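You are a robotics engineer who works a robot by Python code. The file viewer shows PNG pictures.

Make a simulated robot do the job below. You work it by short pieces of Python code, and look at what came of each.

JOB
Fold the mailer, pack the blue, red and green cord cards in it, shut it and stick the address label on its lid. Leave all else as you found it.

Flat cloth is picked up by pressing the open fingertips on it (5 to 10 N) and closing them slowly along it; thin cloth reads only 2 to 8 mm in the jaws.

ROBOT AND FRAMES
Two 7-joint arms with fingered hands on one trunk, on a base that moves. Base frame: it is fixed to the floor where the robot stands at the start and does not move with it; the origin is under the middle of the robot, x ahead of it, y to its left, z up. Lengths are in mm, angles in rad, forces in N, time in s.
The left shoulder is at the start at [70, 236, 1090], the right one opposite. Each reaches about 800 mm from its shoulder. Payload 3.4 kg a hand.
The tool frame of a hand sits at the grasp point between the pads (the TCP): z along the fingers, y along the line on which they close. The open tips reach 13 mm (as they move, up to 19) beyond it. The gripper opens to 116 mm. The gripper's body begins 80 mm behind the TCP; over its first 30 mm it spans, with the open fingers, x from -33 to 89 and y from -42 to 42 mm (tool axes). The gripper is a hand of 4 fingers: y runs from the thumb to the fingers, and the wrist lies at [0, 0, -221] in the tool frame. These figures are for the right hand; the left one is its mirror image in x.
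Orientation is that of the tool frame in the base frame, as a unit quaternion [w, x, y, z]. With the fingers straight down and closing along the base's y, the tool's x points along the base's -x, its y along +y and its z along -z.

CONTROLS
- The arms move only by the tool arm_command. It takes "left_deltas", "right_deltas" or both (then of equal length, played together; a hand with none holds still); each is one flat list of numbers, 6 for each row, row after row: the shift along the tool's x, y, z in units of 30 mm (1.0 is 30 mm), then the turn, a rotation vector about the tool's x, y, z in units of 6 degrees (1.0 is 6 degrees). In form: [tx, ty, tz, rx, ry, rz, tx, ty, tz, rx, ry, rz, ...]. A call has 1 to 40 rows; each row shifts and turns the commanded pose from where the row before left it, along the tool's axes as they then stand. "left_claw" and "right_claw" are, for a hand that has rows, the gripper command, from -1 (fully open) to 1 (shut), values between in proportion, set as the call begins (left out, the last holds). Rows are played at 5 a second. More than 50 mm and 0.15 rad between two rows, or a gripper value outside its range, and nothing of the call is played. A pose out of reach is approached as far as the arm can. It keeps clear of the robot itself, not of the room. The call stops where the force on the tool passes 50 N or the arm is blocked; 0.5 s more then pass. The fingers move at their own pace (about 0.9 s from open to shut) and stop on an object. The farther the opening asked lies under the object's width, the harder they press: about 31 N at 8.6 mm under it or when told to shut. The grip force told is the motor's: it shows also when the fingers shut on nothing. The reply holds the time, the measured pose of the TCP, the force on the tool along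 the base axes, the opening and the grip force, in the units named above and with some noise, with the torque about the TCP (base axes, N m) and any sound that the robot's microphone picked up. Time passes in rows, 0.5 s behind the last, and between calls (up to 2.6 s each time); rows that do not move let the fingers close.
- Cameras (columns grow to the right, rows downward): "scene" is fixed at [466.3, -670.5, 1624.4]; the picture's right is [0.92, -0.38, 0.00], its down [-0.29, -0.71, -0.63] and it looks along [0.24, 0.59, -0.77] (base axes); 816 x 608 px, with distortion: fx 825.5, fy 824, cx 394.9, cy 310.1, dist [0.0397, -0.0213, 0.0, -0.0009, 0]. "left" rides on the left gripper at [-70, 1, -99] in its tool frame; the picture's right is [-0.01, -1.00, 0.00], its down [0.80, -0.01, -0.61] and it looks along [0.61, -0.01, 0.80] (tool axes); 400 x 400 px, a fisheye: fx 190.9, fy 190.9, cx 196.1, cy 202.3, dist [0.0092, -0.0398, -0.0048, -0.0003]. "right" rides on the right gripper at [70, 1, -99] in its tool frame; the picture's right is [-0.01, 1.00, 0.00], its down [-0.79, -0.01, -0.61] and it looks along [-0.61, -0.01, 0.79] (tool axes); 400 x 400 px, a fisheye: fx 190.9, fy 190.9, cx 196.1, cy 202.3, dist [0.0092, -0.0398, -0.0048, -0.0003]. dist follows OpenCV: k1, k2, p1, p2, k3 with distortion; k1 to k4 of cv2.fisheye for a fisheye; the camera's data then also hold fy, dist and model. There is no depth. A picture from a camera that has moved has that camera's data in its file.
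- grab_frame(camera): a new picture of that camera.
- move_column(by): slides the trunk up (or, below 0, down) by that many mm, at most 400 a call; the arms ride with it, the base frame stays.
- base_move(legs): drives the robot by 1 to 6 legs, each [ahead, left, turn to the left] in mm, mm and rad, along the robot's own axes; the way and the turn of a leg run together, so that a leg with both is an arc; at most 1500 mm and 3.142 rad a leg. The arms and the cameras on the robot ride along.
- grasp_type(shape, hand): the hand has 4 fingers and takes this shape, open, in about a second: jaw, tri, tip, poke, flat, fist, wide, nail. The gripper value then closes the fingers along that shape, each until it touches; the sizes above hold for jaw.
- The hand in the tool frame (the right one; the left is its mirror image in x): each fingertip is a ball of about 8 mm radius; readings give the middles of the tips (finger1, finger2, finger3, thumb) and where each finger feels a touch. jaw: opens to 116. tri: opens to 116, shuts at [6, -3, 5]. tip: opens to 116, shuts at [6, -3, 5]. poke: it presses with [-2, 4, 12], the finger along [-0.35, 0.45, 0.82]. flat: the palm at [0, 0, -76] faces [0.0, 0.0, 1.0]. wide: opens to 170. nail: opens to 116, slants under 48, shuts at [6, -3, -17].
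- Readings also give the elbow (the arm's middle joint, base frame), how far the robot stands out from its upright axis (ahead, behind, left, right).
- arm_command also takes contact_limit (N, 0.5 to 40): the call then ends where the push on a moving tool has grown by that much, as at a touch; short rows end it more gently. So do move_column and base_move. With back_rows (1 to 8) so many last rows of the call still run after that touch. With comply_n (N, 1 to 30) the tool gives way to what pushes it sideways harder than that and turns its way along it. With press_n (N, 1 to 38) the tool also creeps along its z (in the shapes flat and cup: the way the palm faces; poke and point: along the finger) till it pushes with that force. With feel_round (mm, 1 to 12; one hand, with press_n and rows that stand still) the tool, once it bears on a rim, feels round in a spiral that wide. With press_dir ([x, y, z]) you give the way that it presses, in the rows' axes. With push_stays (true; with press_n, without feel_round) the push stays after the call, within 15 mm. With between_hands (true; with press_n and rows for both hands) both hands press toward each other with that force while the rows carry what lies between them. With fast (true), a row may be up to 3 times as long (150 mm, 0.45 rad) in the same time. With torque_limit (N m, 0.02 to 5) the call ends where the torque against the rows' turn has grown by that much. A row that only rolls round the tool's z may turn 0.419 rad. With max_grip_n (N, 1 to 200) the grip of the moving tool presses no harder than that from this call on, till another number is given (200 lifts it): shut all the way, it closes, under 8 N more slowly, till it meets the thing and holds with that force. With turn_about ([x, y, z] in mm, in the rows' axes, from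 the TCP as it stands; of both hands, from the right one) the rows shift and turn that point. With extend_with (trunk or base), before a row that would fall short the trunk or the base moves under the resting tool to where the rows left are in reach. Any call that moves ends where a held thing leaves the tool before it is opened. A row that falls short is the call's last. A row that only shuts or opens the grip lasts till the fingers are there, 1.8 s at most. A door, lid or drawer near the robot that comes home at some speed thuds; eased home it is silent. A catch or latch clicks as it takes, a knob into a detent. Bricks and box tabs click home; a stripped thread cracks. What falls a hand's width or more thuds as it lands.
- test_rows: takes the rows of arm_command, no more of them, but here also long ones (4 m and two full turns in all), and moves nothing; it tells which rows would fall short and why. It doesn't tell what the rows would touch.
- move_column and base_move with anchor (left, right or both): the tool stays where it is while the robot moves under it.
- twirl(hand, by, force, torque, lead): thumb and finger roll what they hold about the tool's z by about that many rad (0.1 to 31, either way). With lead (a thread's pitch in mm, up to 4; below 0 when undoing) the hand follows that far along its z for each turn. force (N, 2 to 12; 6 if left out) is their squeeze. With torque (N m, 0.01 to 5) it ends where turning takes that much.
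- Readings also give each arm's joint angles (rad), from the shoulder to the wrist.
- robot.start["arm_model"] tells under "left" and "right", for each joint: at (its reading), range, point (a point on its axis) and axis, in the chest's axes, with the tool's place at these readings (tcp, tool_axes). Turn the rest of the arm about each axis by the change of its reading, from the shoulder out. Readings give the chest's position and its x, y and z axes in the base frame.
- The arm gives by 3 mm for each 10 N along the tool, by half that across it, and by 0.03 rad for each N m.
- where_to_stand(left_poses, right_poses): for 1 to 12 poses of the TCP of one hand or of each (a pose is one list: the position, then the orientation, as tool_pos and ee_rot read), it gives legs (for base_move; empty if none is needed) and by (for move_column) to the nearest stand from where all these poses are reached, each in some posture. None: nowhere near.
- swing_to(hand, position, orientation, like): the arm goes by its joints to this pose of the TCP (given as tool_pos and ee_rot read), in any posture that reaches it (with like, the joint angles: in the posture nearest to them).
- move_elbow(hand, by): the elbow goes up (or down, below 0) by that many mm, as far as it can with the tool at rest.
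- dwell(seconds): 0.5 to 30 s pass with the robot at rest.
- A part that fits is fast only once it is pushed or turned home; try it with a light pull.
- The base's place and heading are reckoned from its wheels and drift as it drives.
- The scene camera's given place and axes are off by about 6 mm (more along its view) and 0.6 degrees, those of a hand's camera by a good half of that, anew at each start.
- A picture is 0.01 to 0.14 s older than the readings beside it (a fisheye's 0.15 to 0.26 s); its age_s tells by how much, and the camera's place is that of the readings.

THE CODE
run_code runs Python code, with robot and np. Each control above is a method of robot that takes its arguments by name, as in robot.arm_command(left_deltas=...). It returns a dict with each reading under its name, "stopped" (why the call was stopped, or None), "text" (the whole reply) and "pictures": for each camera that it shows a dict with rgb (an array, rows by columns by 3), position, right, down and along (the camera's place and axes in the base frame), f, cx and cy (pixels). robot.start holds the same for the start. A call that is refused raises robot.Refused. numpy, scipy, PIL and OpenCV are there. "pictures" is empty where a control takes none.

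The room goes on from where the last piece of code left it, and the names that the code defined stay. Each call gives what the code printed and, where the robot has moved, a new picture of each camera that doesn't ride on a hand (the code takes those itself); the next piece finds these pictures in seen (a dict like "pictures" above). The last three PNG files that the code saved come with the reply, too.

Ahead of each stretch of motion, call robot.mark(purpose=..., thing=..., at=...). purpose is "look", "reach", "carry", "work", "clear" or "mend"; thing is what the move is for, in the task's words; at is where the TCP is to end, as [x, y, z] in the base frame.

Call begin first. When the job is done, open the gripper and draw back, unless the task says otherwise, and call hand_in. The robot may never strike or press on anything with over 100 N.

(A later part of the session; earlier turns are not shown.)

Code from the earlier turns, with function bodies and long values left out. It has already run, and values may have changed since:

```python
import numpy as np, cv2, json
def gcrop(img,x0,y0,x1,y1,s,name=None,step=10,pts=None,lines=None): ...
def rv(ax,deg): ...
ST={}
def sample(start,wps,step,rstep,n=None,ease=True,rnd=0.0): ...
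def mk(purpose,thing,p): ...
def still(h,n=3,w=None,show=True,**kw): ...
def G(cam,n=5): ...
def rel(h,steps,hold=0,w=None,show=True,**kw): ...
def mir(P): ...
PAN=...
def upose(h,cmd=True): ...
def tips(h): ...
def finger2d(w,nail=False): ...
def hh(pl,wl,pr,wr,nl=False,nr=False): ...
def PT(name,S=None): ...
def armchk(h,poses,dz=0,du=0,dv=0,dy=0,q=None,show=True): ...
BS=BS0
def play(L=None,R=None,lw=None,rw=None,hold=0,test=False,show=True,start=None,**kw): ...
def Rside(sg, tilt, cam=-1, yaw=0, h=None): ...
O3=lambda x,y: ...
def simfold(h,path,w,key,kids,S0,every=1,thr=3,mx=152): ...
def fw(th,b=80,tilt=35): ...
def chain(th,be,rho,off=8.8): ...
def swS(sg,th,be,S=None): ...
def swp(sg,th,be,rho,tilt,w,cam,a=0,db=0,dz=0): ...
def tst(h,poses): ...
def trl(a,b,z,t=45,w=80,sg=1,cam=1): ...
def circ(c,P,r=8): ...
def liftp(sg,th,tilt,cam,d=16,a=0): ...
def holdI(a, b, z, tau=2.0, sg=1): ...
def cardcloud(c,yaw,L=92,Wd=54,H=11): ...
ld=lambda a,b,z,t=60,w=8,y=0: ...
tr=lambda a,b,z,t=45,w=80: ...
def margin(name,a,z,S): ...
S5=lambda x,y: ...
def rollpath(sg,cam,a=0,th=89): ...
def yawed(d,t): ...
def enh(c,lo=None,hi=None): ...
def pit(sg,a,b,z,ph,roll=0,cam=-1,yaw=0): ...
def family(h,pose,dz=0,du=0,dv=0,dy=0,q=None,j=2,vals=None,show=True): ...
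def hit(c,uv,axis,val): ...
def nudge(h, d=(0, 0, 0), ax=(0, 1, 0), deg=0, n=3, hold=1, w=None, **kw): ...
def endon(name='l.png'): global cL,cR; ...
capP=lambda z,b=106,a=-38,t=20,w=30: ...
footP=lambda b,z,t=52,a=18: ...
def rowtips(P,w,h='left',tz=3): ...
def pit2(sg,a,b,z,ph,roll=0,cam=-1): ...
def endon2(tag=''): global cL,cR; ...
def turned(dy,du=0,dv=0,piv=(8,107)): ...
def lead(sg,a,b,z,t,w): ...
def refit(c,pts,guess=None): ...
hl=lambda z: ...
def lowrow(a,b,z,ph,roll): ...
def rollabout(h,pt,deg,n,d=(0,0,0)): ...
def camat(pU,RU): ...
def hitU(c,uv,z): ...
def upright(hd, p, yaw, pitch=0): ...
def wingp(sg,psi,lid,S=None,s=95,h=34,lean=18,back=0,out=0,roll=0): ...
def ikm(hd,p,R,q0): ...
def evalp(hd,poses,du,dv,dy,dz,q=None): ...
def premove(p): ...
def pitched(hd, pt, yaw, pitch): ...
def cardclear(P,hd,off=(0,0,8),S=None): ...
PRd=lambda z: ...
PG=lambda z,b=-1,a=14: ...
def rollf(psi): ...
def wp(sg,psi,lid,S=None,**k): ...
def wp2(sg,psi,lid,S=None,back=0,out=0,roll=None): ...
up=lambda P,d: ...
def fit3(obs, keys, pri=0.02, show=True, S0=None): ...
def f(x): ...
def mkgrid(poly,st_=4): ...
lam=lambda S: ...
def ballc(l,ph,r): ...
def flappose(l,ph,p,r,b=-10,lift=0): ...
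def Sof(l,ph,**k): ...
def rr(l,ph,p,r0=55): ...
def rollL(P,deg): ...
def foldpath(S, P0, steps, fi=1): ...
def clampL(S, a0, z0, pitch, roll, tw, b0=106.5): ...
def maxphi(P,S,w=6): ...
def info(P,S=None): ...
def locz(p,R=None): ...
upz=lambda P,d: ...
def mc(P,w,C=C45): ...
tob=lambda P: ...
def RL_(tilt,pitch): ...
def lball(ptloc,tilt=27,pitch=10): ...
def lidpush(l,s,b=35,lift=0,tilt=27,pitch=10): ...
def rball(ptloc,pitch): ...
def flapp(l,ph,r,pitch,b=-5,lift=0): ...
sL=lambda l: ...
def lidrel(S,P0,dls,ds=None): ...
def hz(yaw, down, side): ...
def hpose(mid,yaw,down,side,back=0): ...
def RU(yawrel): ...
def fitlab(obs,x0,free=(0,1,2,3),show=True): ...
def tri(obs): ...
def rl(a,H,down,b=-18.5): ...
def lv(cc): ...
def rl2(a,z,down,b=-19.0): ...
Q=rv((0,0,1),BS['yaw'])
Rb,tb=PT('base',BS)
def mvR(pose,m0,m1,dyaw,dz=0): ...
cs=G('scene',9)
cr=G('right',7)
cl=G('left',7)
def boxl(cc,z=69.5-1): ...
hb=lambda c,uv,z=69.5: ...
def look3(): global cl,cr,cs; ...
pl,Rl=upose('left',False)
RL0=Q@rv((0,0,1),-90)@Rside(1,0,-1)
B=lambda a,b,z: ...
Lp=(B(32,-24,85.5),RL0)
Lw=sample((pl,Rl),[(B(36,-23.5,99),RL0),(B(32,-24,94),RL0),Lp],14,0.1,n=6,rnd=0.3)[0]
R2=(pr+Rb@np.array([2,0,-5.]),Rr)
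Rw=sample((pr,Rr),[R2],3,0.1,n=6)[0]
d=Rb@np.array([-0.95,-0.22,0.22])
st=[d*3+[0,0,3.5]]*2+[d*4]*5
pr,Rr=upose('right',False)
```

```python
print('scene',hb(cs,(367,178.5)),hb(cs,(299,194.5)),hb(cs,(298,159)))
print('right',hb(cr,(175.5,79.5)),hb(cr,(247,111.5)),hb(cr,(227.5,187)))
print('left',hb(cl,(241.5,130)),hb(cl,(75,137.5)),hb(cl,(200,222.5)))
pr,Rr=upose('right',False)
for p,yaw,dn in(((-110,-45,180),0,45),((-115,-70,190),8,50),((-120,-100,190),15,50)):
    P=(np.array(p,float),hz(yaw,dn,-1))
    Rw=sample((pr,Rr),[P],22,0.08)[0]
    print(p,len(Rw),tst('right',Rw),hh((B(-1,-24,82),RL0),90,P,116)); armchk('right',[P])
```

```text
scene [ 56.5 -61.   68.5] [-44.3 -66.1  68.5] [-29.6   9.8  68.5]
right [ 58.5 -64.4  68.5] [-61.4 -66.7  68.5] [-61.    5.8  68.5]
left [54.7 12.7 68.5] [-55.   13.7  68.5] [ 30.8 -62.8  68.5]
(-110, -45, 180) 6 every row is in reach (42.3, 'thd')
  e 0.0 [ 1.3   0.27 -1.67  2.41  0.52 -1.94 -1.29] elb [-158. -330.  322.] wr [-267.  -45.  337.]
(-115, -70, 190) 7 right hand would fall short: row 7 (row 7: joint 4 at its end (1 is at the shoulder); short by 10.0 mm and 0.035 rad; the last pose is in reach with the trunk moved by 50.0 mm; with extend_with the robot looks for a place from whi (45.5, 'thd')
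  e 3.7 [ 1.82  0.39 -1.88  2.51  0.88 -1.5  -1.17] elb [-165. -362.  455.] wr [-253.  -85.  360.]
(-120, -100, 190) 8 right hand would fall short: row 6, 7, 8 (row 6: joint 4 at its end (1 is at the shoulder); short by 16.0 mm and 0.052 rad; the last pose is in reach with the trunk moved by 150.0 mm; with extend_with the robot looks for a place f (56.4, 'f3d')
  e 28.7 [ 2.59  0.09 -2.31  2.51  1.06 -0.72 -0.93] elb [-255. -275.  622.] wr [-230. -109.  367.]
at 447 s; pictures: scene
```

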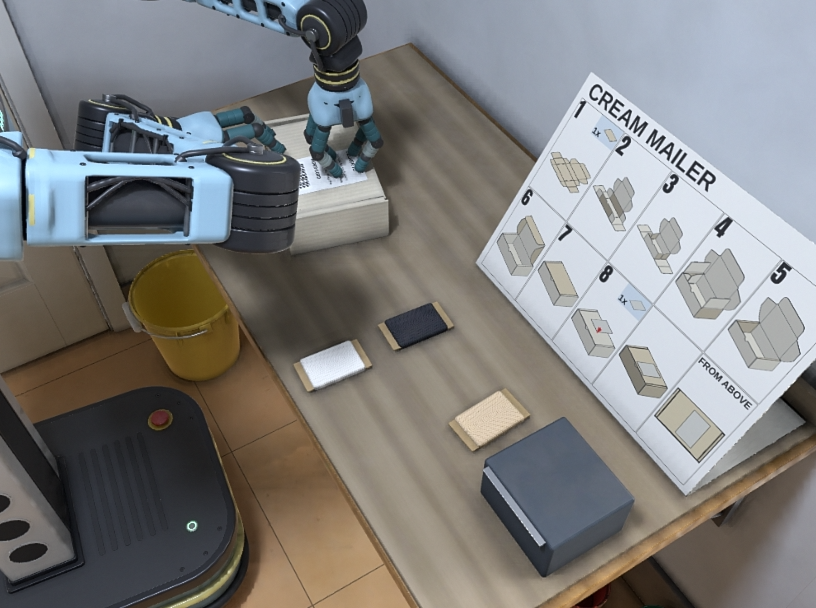

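```python
P=(np.array([-105,-42,172.]),hz(0,42,-1))
Rw=sample((pr,Rr),[P],22,0.08,n=6)[0]
pl,Rl=upose('left'); print(pl,tob(pl))
H=(B(-1,-25,92),RL0)
p1=np.array([pl[0],pl[1],87.]); p2=np.array([pl[0],pl[1],93.])
Lw=[(p1,RL0),(p2,RL0)]+sample((p2,RL0),[H],12,0.1,n=4)[0]
print(min(hh(l,16,r_,w_)[0] for l,r_,w_ in zip(Lw,Rw,[58,86,116,116,116,116])))
mk('clear','address label',P[0])
play(L=Lw,R=Rw,rw=116)
mk('work','address label',B(-1,-25,82))
play(L=[(B(-1,-25,89),RL0),(B(-1,-25,84),RL0),(B(-1,-25,80),RL0)],lw=0,hold=1)
look3()
```

```text
[ 69.47239686 -54.38866219  76.02131231] [[ 32.79782648 -25.58281028  75.05734903]]
38.2
t 449.4 stopped: None
  left U [ 36.5 -44.   91.4] z [-0.01 -0.   -1.  ] y [-0.97  0.24  0.01] F [0.4 0.1 0.1] w 16.5 g 0.0 elb [-95. 230. 305.]
  right U [-108.2  -42.9  174.2] z [ 0.74  0.   -0.67] y [-0.67  0.   -0.74] F [0.1 0.4 0.7] w 115.6 g 0.0 elb [-152. -323.  317.]
  | left joints allow a turn about the tool's z of: [4.014, -2.269]
  | right joints allow a turn about the tool's z of: [4.363, -2.443]
t 450.7 stopped: None
  left U [ 38.2 -47.   82.5] z [-0.  0. -1.] y [-0.97  0.25  0.  ] F [ 1.9 -0.9  4. ] w 0.1 g 18.1 elb [-98. 229. 298.]
  right U [-108.2  -43.1  173.9] z [ 0.74  0.   -0.67] y [-0.67  0.   -0.74] F [ 0.4 -0.2 -0.3] w 115.6 g 0.1 elb [-152. -324.  315.]
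  | left joints allow a turn about the tool's z of: [4.014, -2.443]
[[-175.9  -86.3  121.6]
 [-186.   -50.   121.7]
 [-100.8  -28.5  218.1]
 [ -91.2  -65.2  218.5]]
[[ -6.6  -6.2  77.8]
 [ -5.  -45.6  78. ]
 [  4.9 -44.7  78.2]
 [  3.7  -7.1  77.8]]
at 451 s; pictures: scene, s.png, r.png, l.png
```

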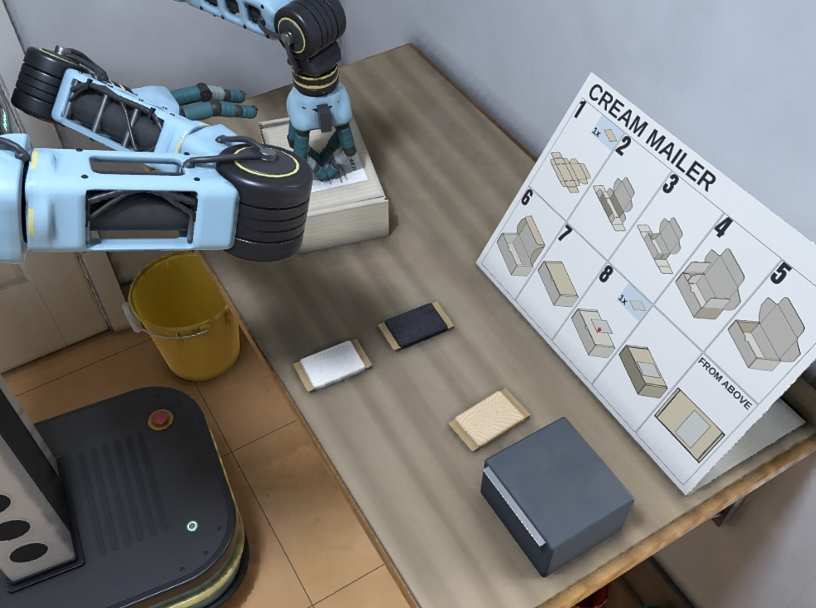

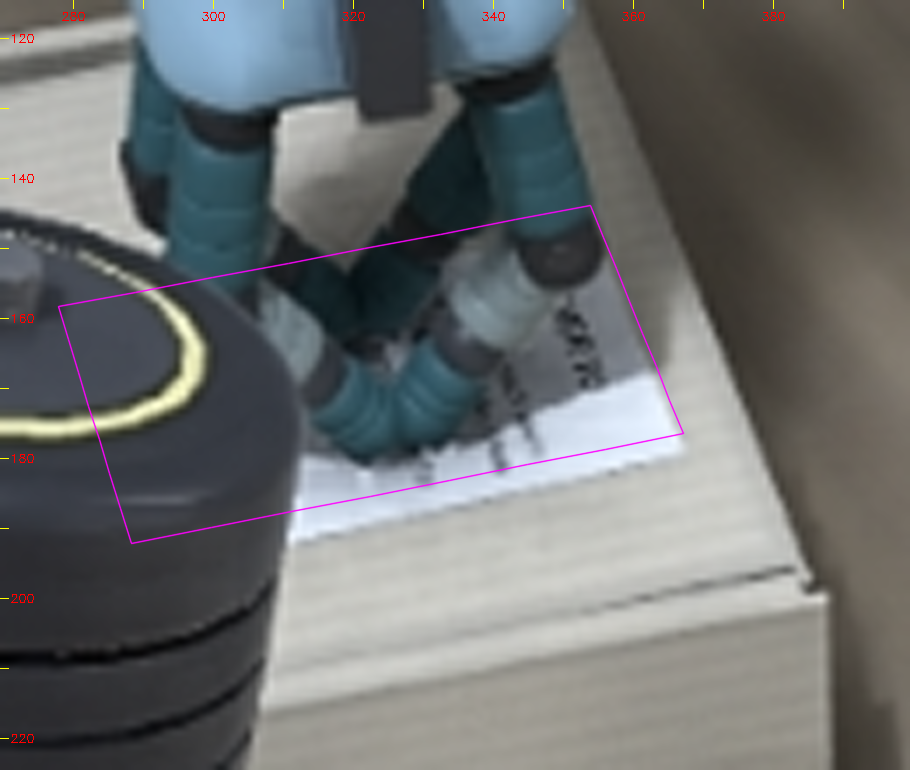

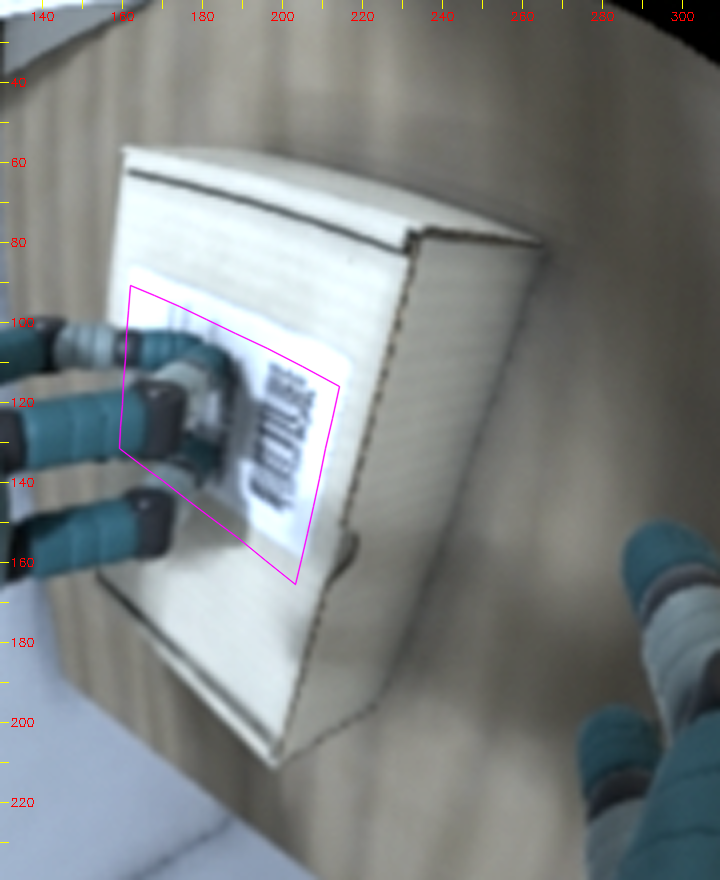

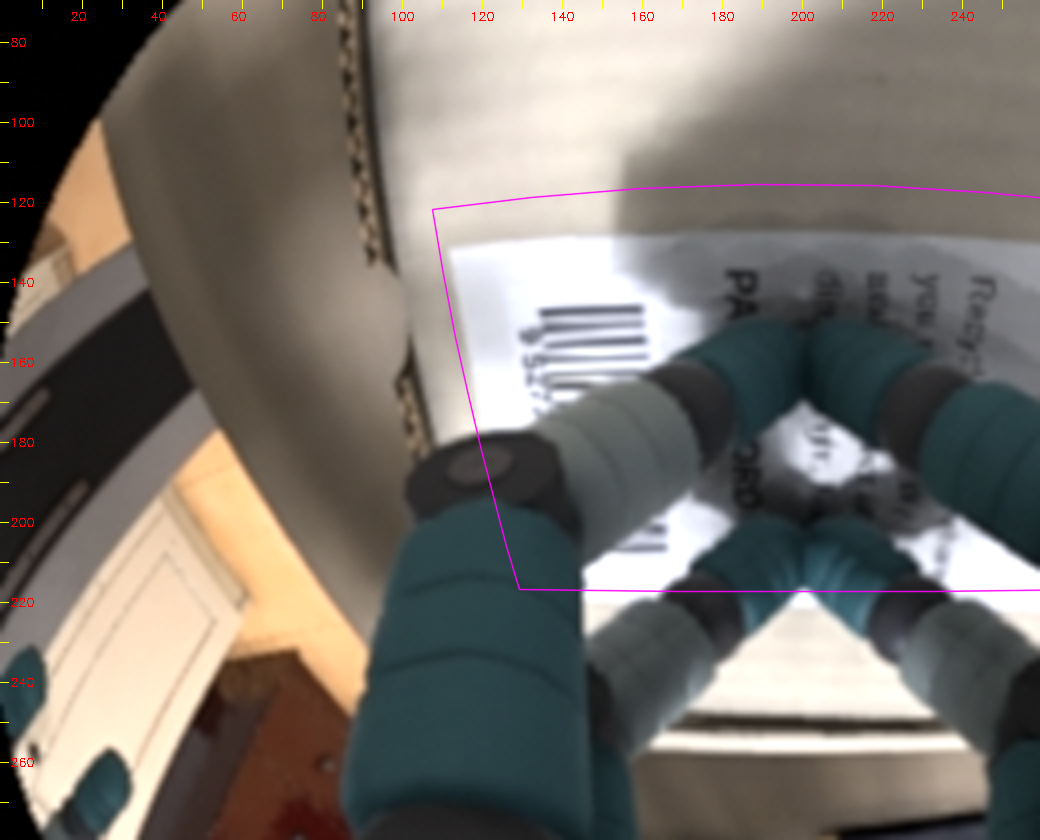

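```python
still('left',2,press_n=20,show=True)
still('left',5,w=82,press_n=20)
def look4():
    global cs,cr,cl
    cs=G('scene',7); cr=G('right',5); cl=G('left',5)
    gcrop(cs['rgb'],250,100,410,260,5,'s.png',lines=lv(cs))
    gcrop(enh(cr)['rgb'],130,40,290,220,5,'r.png',step=10)
    gcrop(enh(cl)['rgb'],60,60,340,280,4,'l.png',step=10,lines=lv(cl))
    print(tob(tips('left')).round(1))
look4()
```

```text
t 451.4 stopped: None
  left U [ 38.5 -46.9  80.9] z [ 0.  0. -1.] y [-0.97  0.25  0.  ] F [ 1.7 -0.3 16.9] w 0.1 g 18.4 elb [-98. 229. 298.]
  right U [-110.   -42.5  173.7] z [ 0.74 -0.   -0.67] y [-0.67  0.   -0.74] F [-0.2  0.3  0.7] w 115.6 g 0.1 elb [-152. -324.  315.]
  | left_mean force: [1.65, 0.39, 11.09]
  | right_mean force: [0.1, 0.3, -0.04]
  | left joints allow a turn about the tool's z of: [4.014, -2.443]
t 453.6 stopped: None
  left U [ 36.5 -46.3  81.9] z [ 0.02 -0.   -1.  ] y [-0.97  0.25 -0.02] F [-4.9  1.7 15. ] w 67.1 g 1.4 elb [-99. 229. 299.]
  right U [-110.4  -42.3  173.9] z [ 0.74  0.   -0.67] y [-0.67 -0.   -0.74] F [-1.1 -0.1 -0.2] w 115.6 g 0.0 elb [-152. -324.  315.]
  | left_mean force: [0.78, -0.08, 12.87]
  | left_touch: [-, -, [18.5, -36.0, 13.3], [-18.2, -47.7, 12.3]]
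  | right_mean force: [-0.12, 0.18, 0.14]
  | left joints allow a turn about the tool's z of: [4.014, -2.443]
[[-42.6  -6.2  75.2]
 [-43.2 -44.2  75.5]
 [ 31.9 -44.9  77.5]
 [ 42.5  -6.9  78.3]]
at 454 s; pictures: scene, s.png, r.png, l.png
```

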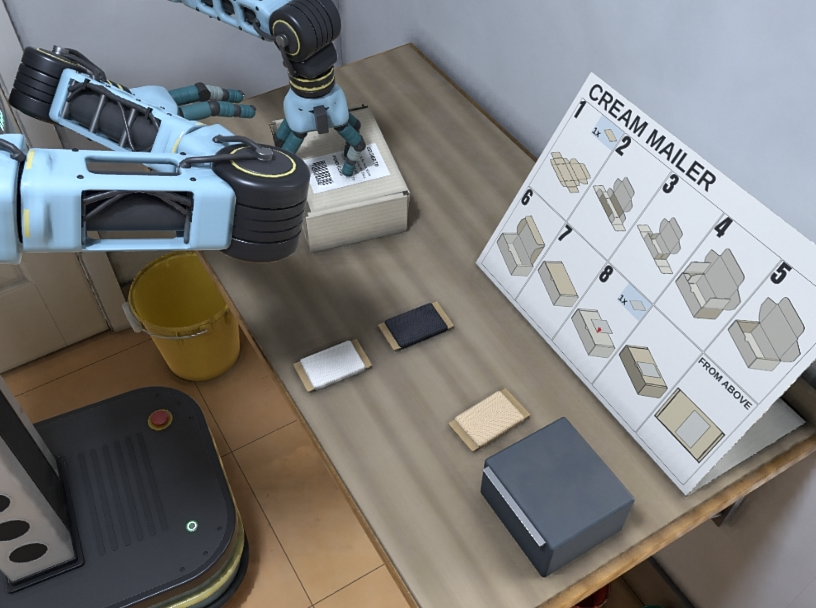

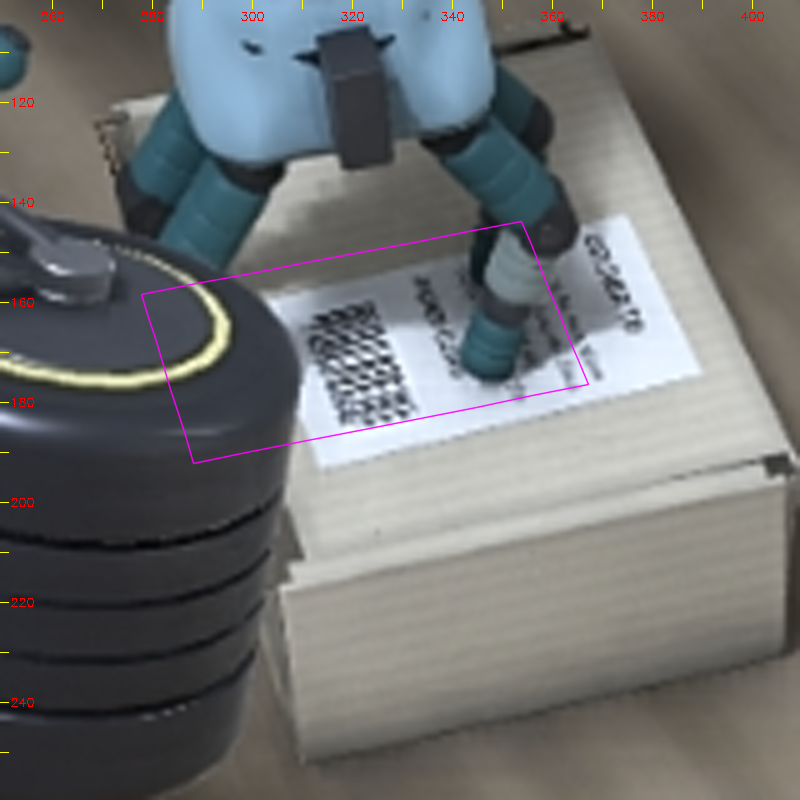

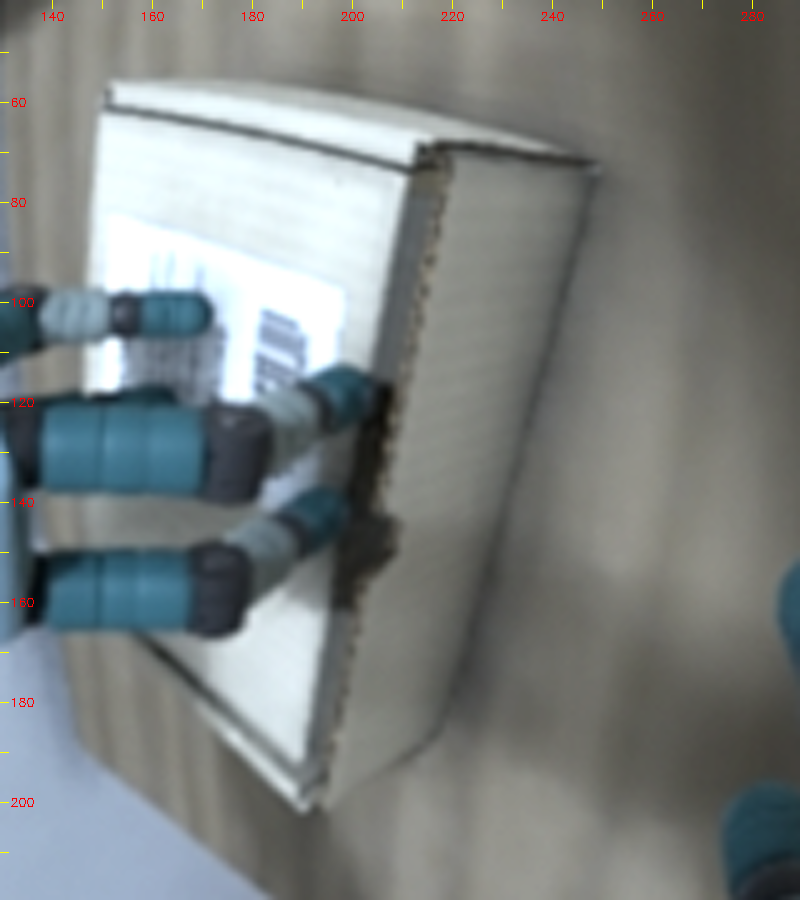

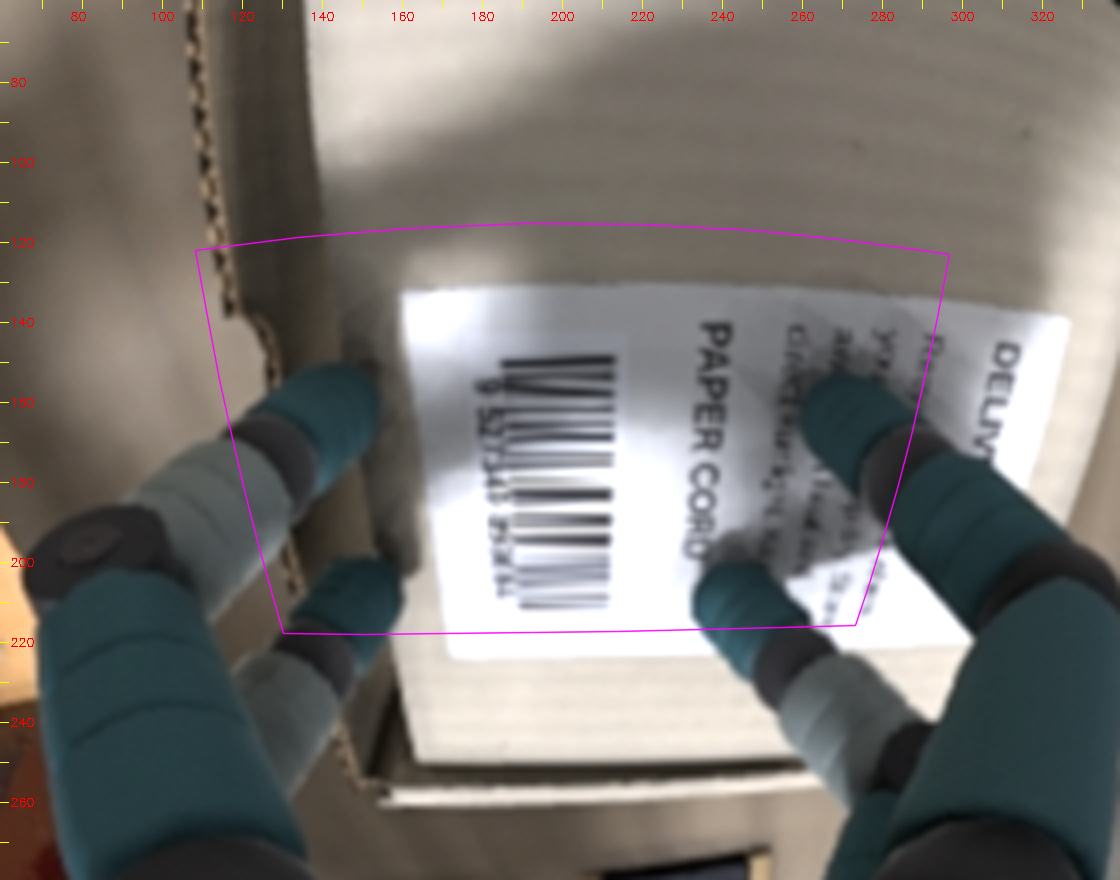

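```python
cs=G('scene',9); cr=G('right',7); cl=G('left',7)
gcrop(cs['rgb'],295,170,425,265,8,'s.png')
gcrop(enh(cr)['rgb'],135,45,265,215,7,'r.png',step=10)
gcrop(enh(cl)['rgb'],0,0,400,400,3,'l.png',step=20)
print(ST['left_fingertips'],ST['left_torque'])
print(BS)
```

```text
[[-19.5, 41.7, 5.0], [18.5, 42.1, 4.7], [18.8, -33.1, 4.1], [-19.2, -43.5, 3.4]] [-0.13, -0.53, -0.03]
{'u': 43.986858071158785, 'v': -21.51519392155108, 'yaw': -14.260171353757219, 'z': 0.9639632815695056, 'F': 89.5, 'B': 87.5, 'eFL': 90, 'eFR': 90, 'eBL': 89, 'eBR': 90, 'lid': 92.5, 'wL': 90, 'wR': 86, 'T': 90, 'oL': 90, 'sL': 90, 'iL': 90, 'oR': 90, 'sR': 90, 'iR': 90, 'pit': 0}
at 454 s; pictures: s.png, r.png, l.png
```

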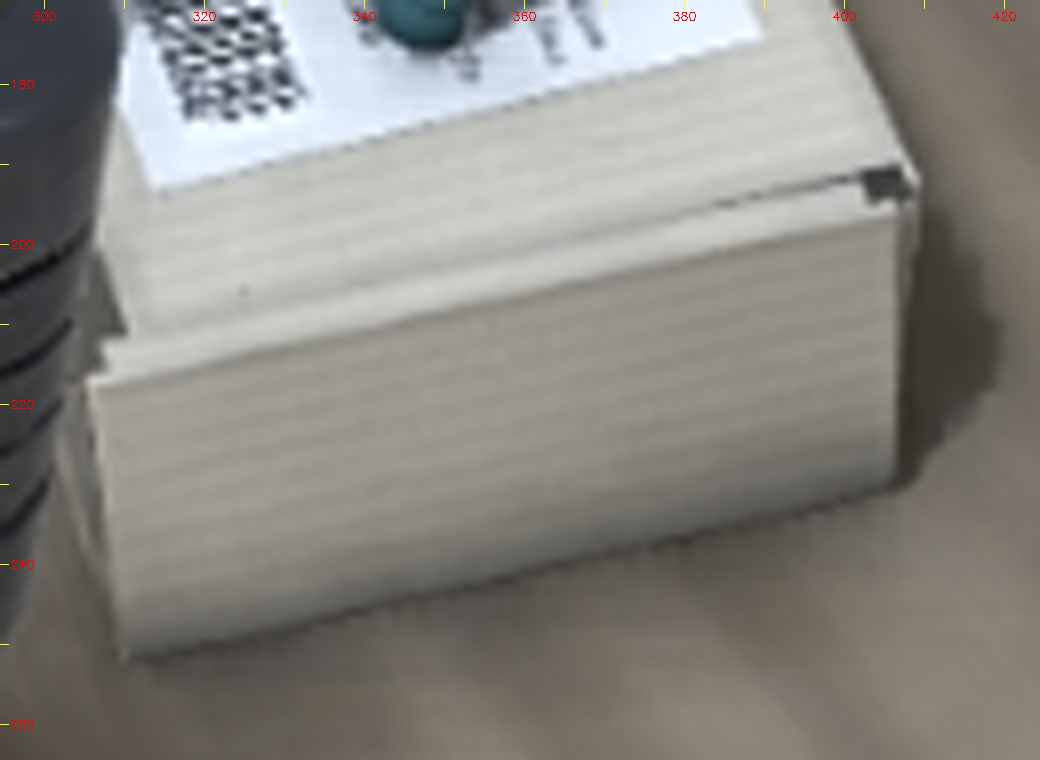

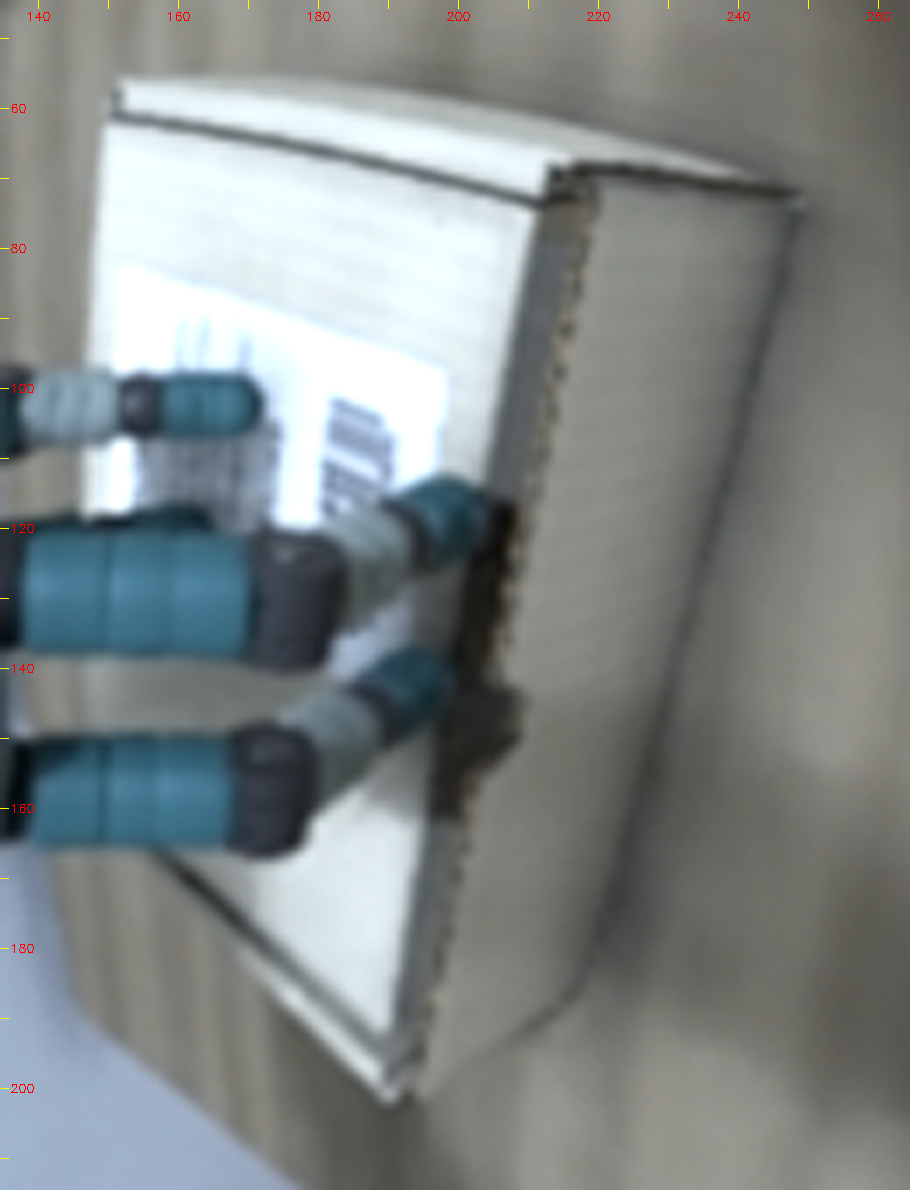

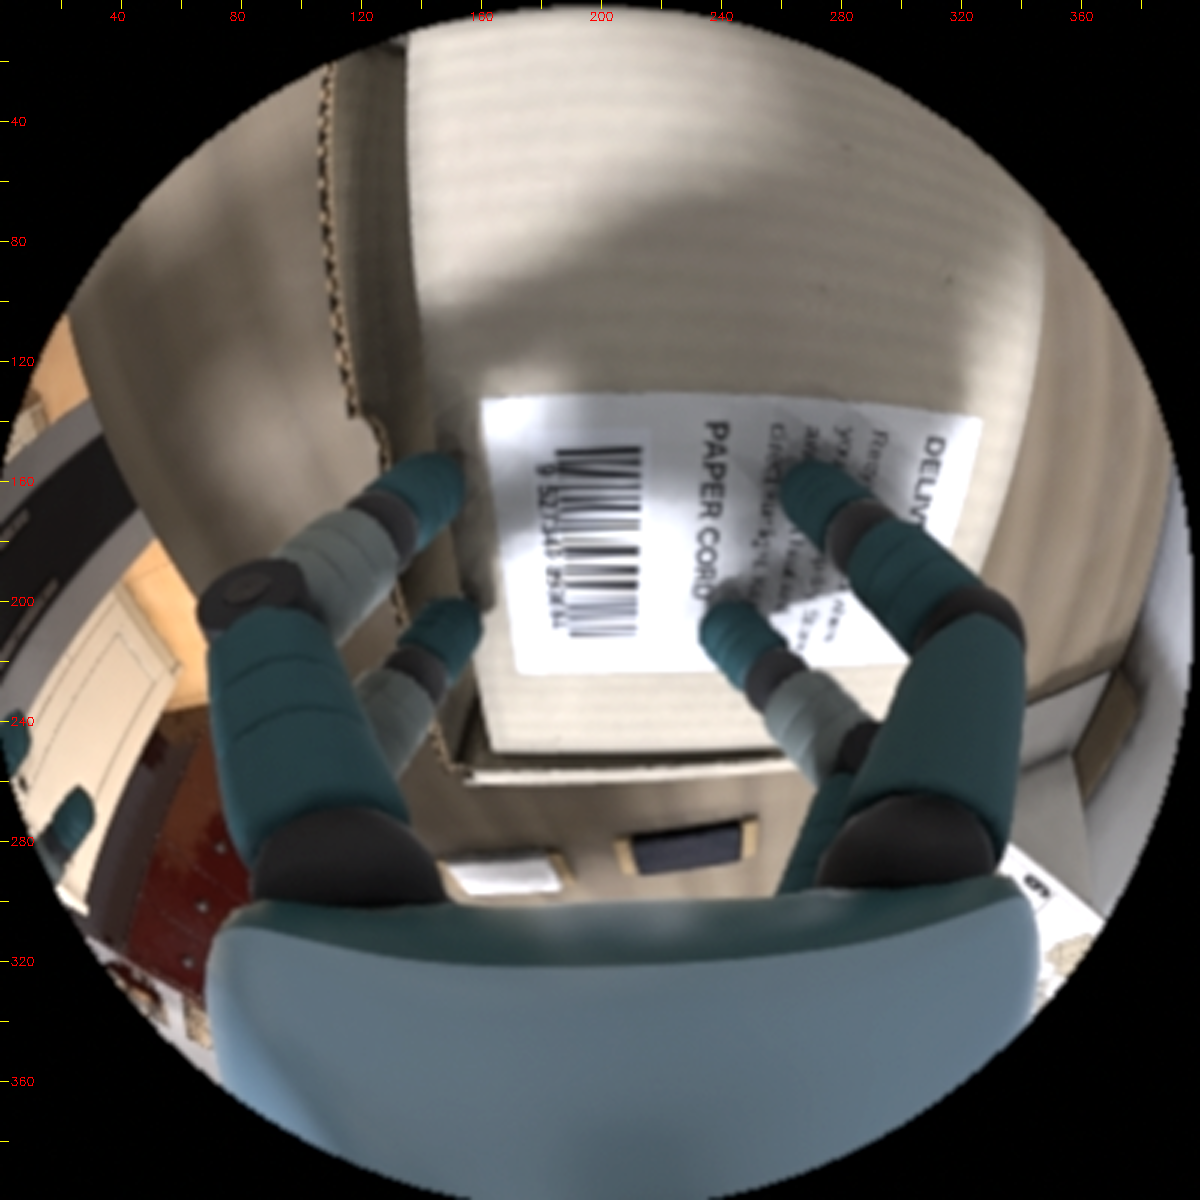

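```python
obs=[(cs,(310.5,252.3),'base',(-73.9,-111.7,-1)),(cs,(406.5,230.3),'base',(73.9,-111.7,-1)),(cs,(305.5,217),'base',(-73.9,-111.7,68.5)),(cs,(406.5,196),'base',(73.9,-111.7,68.5)),
 (cr,(249,73),'base',(-73.9,-111.7,-1)),(cr,(213.5,68),'base',(-73.9,-111.7,68.5)),(cr,(151.5,55.5),'base',(73.9,-111.7,68.5)),(cr,(190.5,202.5),'base',(-73.9,111.7,68.5)),(cr,(218,186),'base',(-73.9,111.7,-1))]
S1=fit3(obs,['u','v','yaw'],S0=dict(BS,u=70,v=-28))
BS.update(S1); Rb,tb=PT('base',BS); tob=lambda P:((np.atleast_2d(P)-tb)@Rb)
print('front wall top (right cam)',[hb(cr,p) for p in [(219.5,70),(214,100),(202,165),(194.5,197)]])
print('front wall top (left cam)',[hb(cl,p) for p in [(108,40),(112,100),(134,205),(150,254)]])
for name,o in dict(lidFR=[(cr,(211.5,73.5)),(cl,(163.5,250))],lidFL=[(cr,(190,194)),(cl,(135.5,15))],labNR=[(cs,(313.5,193.3)),(cr,(198.5,97.5)),(cl,(172,224))],labFR=[(cs,(389.8,174)),(cr,(151.5,82.5))],labFL=[(cs,(374.5,142.3)),(cl,(327,139))]).items():
    X,e=tri(o); print(name,tob(X).round(1),e)
print('back',hb(cs,(409.5,192)),hb(cs,(400,172)),hb(cl,(348,80)),hb(cl,(342,150)))
print(tob(tips('left')).round(1))
print(PAN)
gcrop(cs['rgb'],250,90,420,265,6,'s.png',lines=boxl(cs))
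```

```text
{'u': 69.6, 'v': -29.5, 'yaw': -13.5} [1.  1.6 0.6 1.8 1.1 2.3 1.4 1.1 3.1]
front wall top (right cam) [array([ -80.2, -110.8,   68.5]), array([-81.1, -72.5,  68.5]), array([-83.2,  24.3,  68.5]), array([-81.1,  92.8,  68.5])]
front wall top (left cam) [array([-80.2,  76.4,  68.5]), array([-79.8,  35.7,  68.5]), array([-79.2, -41.2,  68.5]), array([ -77.8, -101.3,   68.5])]
lidFR [[ -64.9 -102.4   63.1]] [0.6, 0.6]
lidFL [[-66.7  95.4  65.7]] [2.9, 2.9]
labNR [[-51.9 -65.1  65.6]] [0.8, 0.9, 1.1]
labFR [[ 62.3 -62.9  70.2]] [0.3, 0.3]
labFL [[60.6 13.5 68.8]] [1.1, 1.1]
back [  78.6 -105.7   68.5] [ 78.4 -60.8  68.5] [74.9 64.8 68.5] [78.5  7.  68.5]
[[-69.5  -3.9  75.2]
 [-70.6 -41.9  75.5]
 [  4.6 -43.5  77.5]
 [ 15.7  -5.7  78.3]]
{'base': (None, None, None, [(-72.8, -110), (-72.8, 110), (72.8, 110), (72.8, -110)]), 'F': ('base', (-72.8, 0), (0, 1), [(-72.8, -108.5), (-139.7, -108.5), (-139.7, -10), (-131, -5), (-131, 5), (-139.7, 10), (-139.7, 108.5), (-72.8, 108.5)]), 'B': ('base', (72.8, 0), (0, -1), [(72.8, -108.5), (141, -108.5), (141, 108.5), (72.8, 108.5)]), 'eFL': ('F', (0, 108.5), (1, 0), [(-74.5, 109), (-74.5, 172), (-77, 175), (-122, 175), (-135, 150), (-138.5, 109)]), 'eFR': ('F', (0, -108.5), (-1, 0), [(-74.5, -109), (-74.5, -172), (-77, -175), (-122, -175), (-135, -150), (-138.5, -109)]), 'eBL': ('B', (0, 108.5), (1, 0), [(74.5, 109), (74.5, 172), (77, 175), (122, 175), (135, 150), (138.5, 109)]), 'eBR': ('B', (0, -108.5), (-1, 0), [(74.5, -109), (74.5, -172), (77, -175), (122, -175), (135, -150), (138.5, -109)]), 'lid': ('B', (141, 0), (0, -1), [(141, -100), (283.5, -100), (283.5, 100), (141, 100)]), 'wL': ('lid', (0, 99.5), (1, 0), [(143.07, 100), (146.175, 112), (156.525, 127), (176.19, 143), (205.17000000000002, 159.5), (256.91999999999996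, 159.5), (278.655, 100)]), 'wR': ('lid', (0, -99.5), (-1, 0), [(143.07, -100), (146.175, -112), (156.525, -127), (176.19, -143), (205.17000000000002, -159.5), (256.91999999999996, -159.5), (278.655, -100)]), 'T': ('lid', (283.5, 0), (0, -1), [(283.5, -95.5), (326.5, -95.5), (339.5, -89), (346.0, -75), (346.0, 75), (339.5, 89), (326.5, 95.5), (283.5, 95.5)]), 'oL': ('base', (0, 110.5), (1, 0), [(-73.5, 110.5), (-73.5, 179), (73.5, 179), (73.5, 110.5)]), 'sL': ('oL', (0, 179), (1, 0), [(-69.5, 179), (-69.5, 185.5), (69.5, 185.5), (69.5, 179)]), 'iL': ('sL', (0, 185.5), (1, 0), [(-69.5, 185.5), (-66, 253.5), (66, 253.5), (69.5, 185.5)]), 'oR': ('base', (0, -110.5), (-1, 0), [(-73.5, -110.5), (-73.5, -179), (73.5, -179), (73.5, -110.5)]), 'sR': ('oR', (0, -179), (-1, 0), [(-69.5, -179), (-69.5, -185.5), (69.5, -185.5), (69.5, -179)]), 'iR': ('sR', (0, -185.5), (-1, 0), [(-69.5, -185.5), (-66, -253.5), (66, -253.5), (69.5, -185.5)])}
at 454 s; pictures: s.png
```

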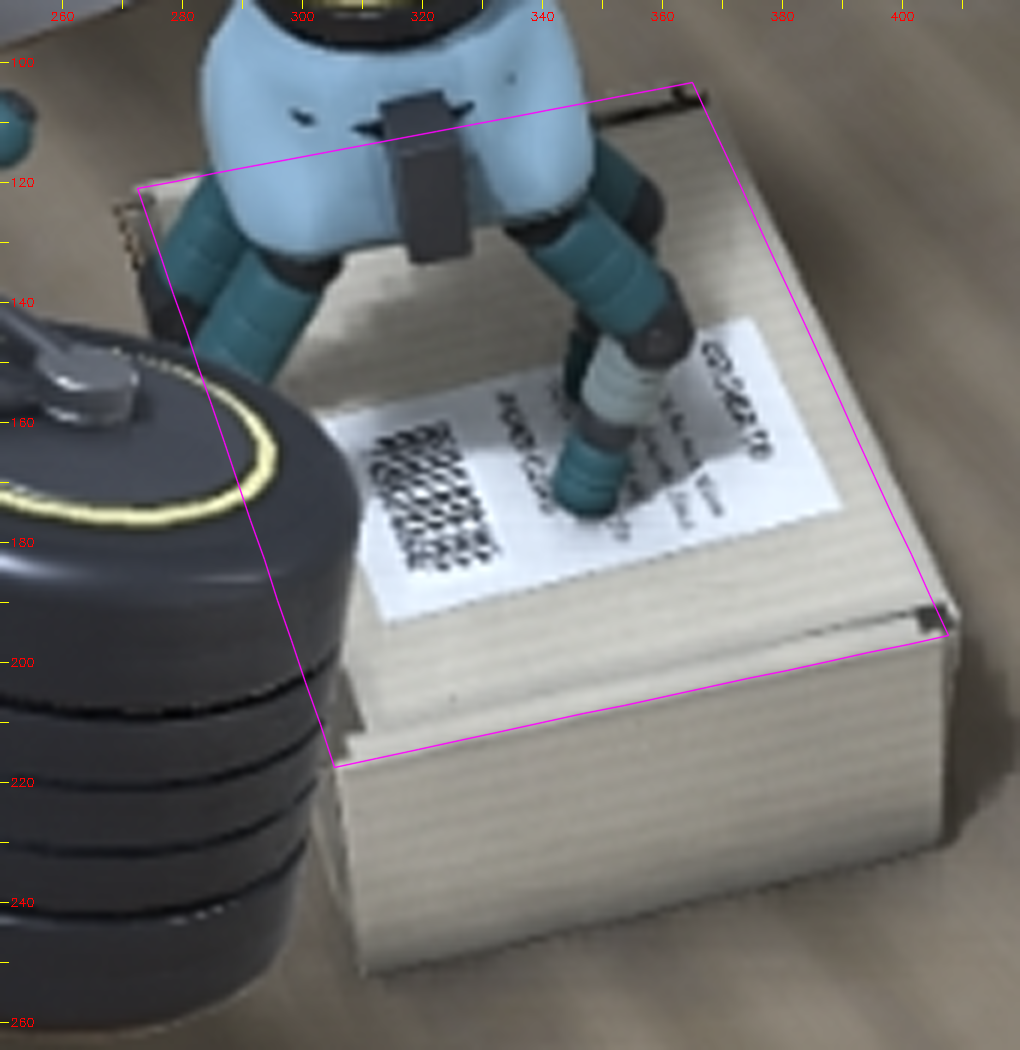

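```python
d=Rb@np.array([-1,0,0.])
mk('mend','mailer',upose('left',False)[0]+4*d)
rel('left',[d*1.3]*3,hold=2,w=52,press_n=14,push_stays=True)
def look5():
    global cs,cr,cl
    cs=G('scene',7); cr=G('right',5); cl=G('left',5)
    gcrop(cs['rgb'],250,90,420,265,5,'s.png',lines=boxl(cs))
    gcrop(enh(cr)['rgb'],100,10,320,260,4,'r.png',step=10)
    gcrop(enh(cl)['rgb'],40,0,380,300,3,'l.png',step=10)
    print(tob(tips('left')).round(1))
look5()
```

```text
t 454.8 stopped: stopped in row 4 (left hand): the held thing left the tool; the commanded pose is now the measured one
  left U [ 37.4 -45.8  81.6] z [ 0.02  0.   -1.  ] y [-0.97  0.25 -0.02] F [-5.7  1.3 11.6] w 55.0 g 0.1 elb [-96. 229. 300.]
  right U [-109.5  -42.7  173.6] z [ 0.74  0.   -0.67] y [-0.67  0.   -0.74] F [-0.1  0.1  1.2] w 115.6 g 0.0 elb [-152. -324.  315.]
  | left_touch: [-, -, [23.0, -38.5, 12.9], [-16.1, -41.0, 14.1]]
  | left joints allow a turn about the tool's z of: [4.014, -2.443]
  | stopped in row 4 (left hand): the held thing left the tool; the commanded pose is now the measured one
[[-60.1  -3.4  76.5]
 [-60.  -41.1  76.4]
 [  6.7 -43.6  76.2]
 [  9.7  -4.6  76.2]]
at 455 s; pictures: scene, s.png, r.png, l.png
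```

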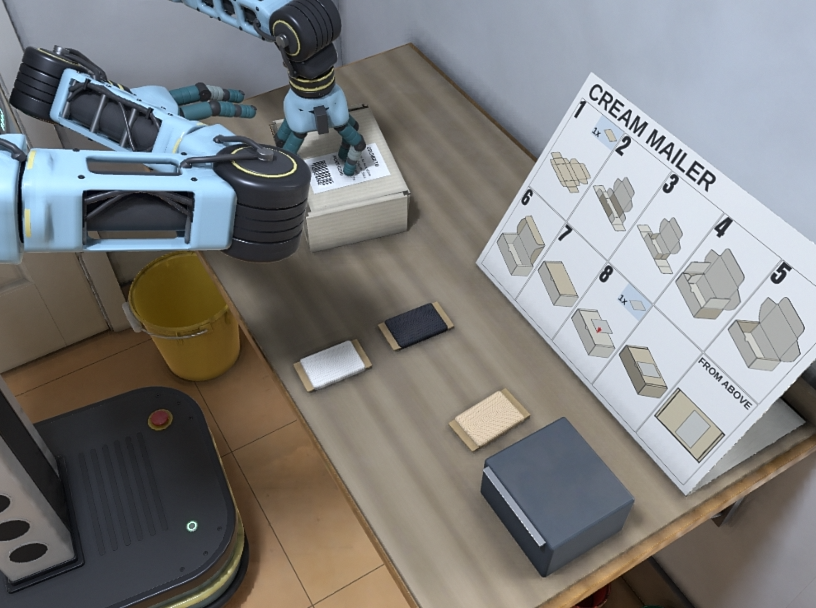

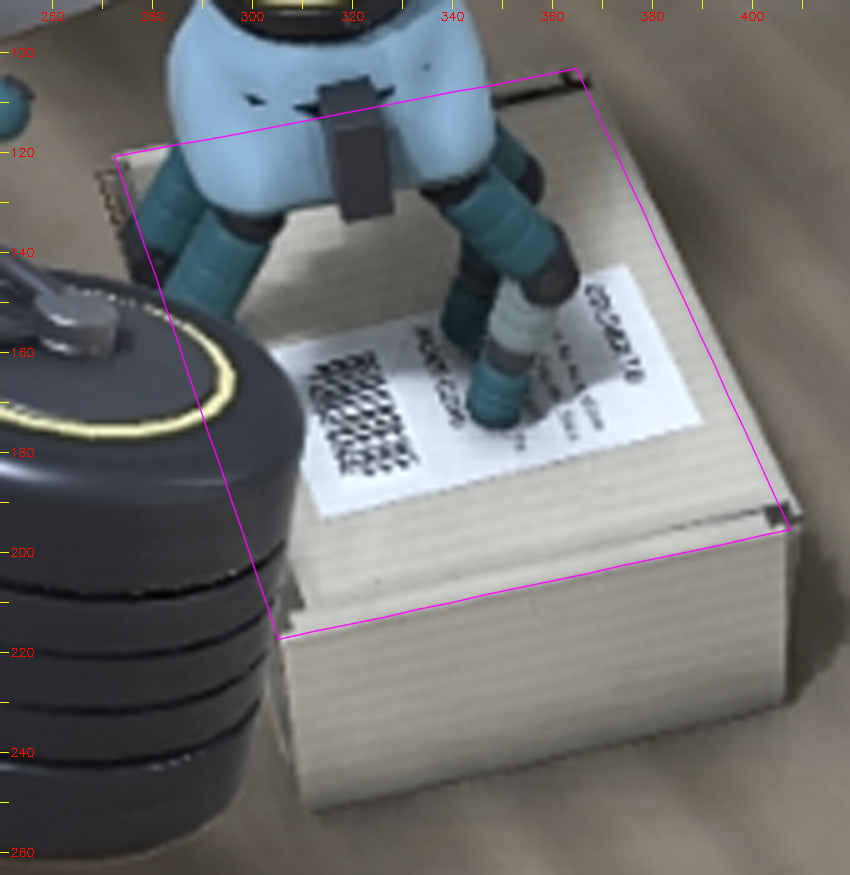

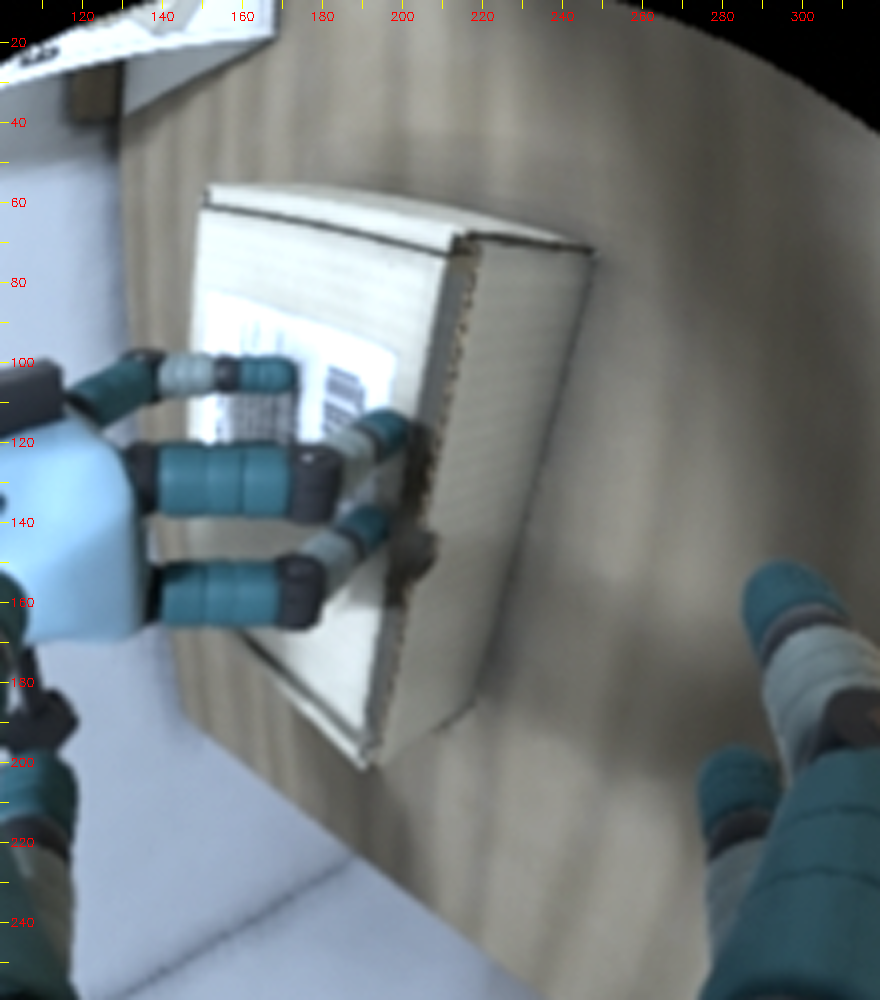

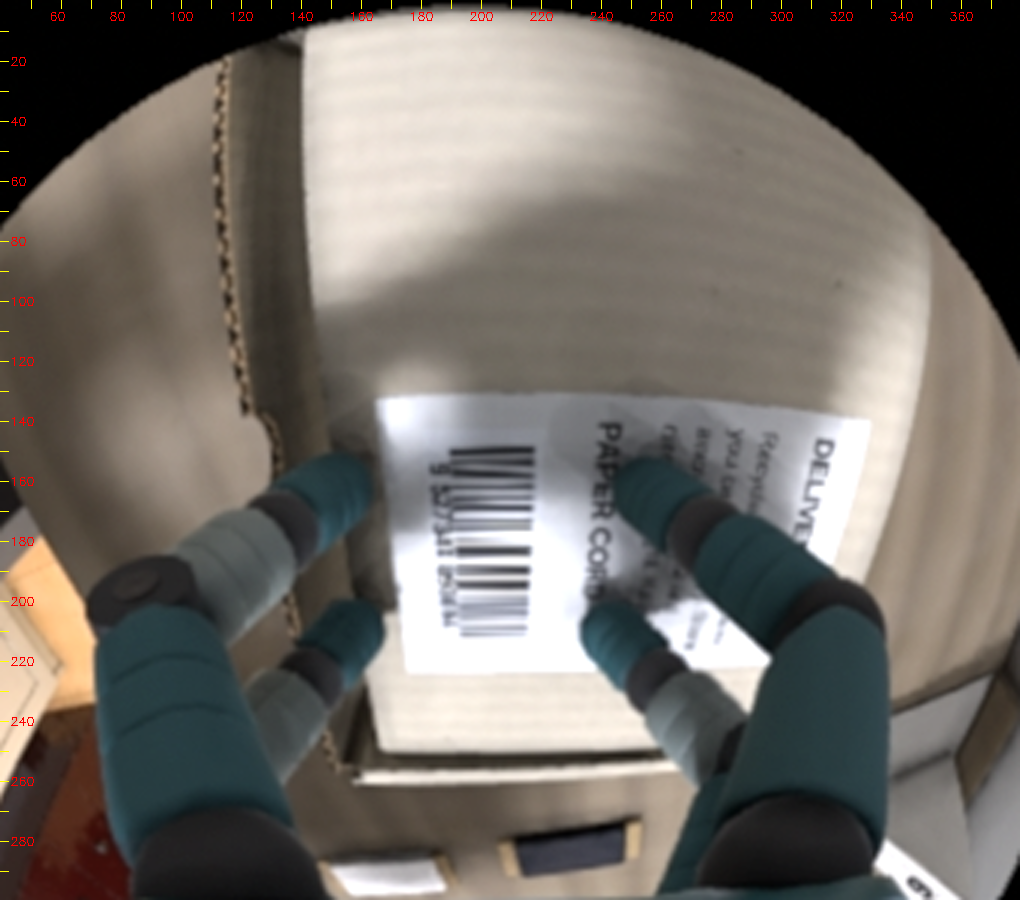

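```python
mk('mend','mailer',upose('left',False)[0]+8*d)
rel('left',[d*0.5,d*1.5,d*2,d*2,d*2],hold=2,press_n=12,push_stays=True)
look5()
```

```text
t 456.8 stopped: None
  left U [ 32.1 -43.8  81.6] z [ 0.03 -0.01 -1.  ] y [-0.97  0.25 -0.03] F [ 2.8  1.2 12.4] w 49.4 g 0.0 elb [-96. 239. 299.]
  right U [-109.5  -42.5  173.6] z [ 0.74  0.   -0.67] y [-0.67  0.   -0.74] F [0.5 0.2 0.4] w 115.6 g 0.1 elb [-152. -324.  315.]
  | left_mean force: [3.49, 0.03, 12.15]
  | left_still pressing with: 12
  | left_touch: [-, -, [17.1, -37.7, 12.3], [-19.2, -33.7, 13.4]]
  | right_mean force: [0.11, 0.05, -0.06]
  | left joints allow a turn about the tool's z of: [4.014, -2.443]
[[-65.8  -2.8  76. ]
 [-67.6 -41.1  75.7]
 [  1.2 -42.8  76.7]
 [ -2.   -4.3  76.7]]
at 457 s; pictures: scene, s.png, r.png, l.png
```

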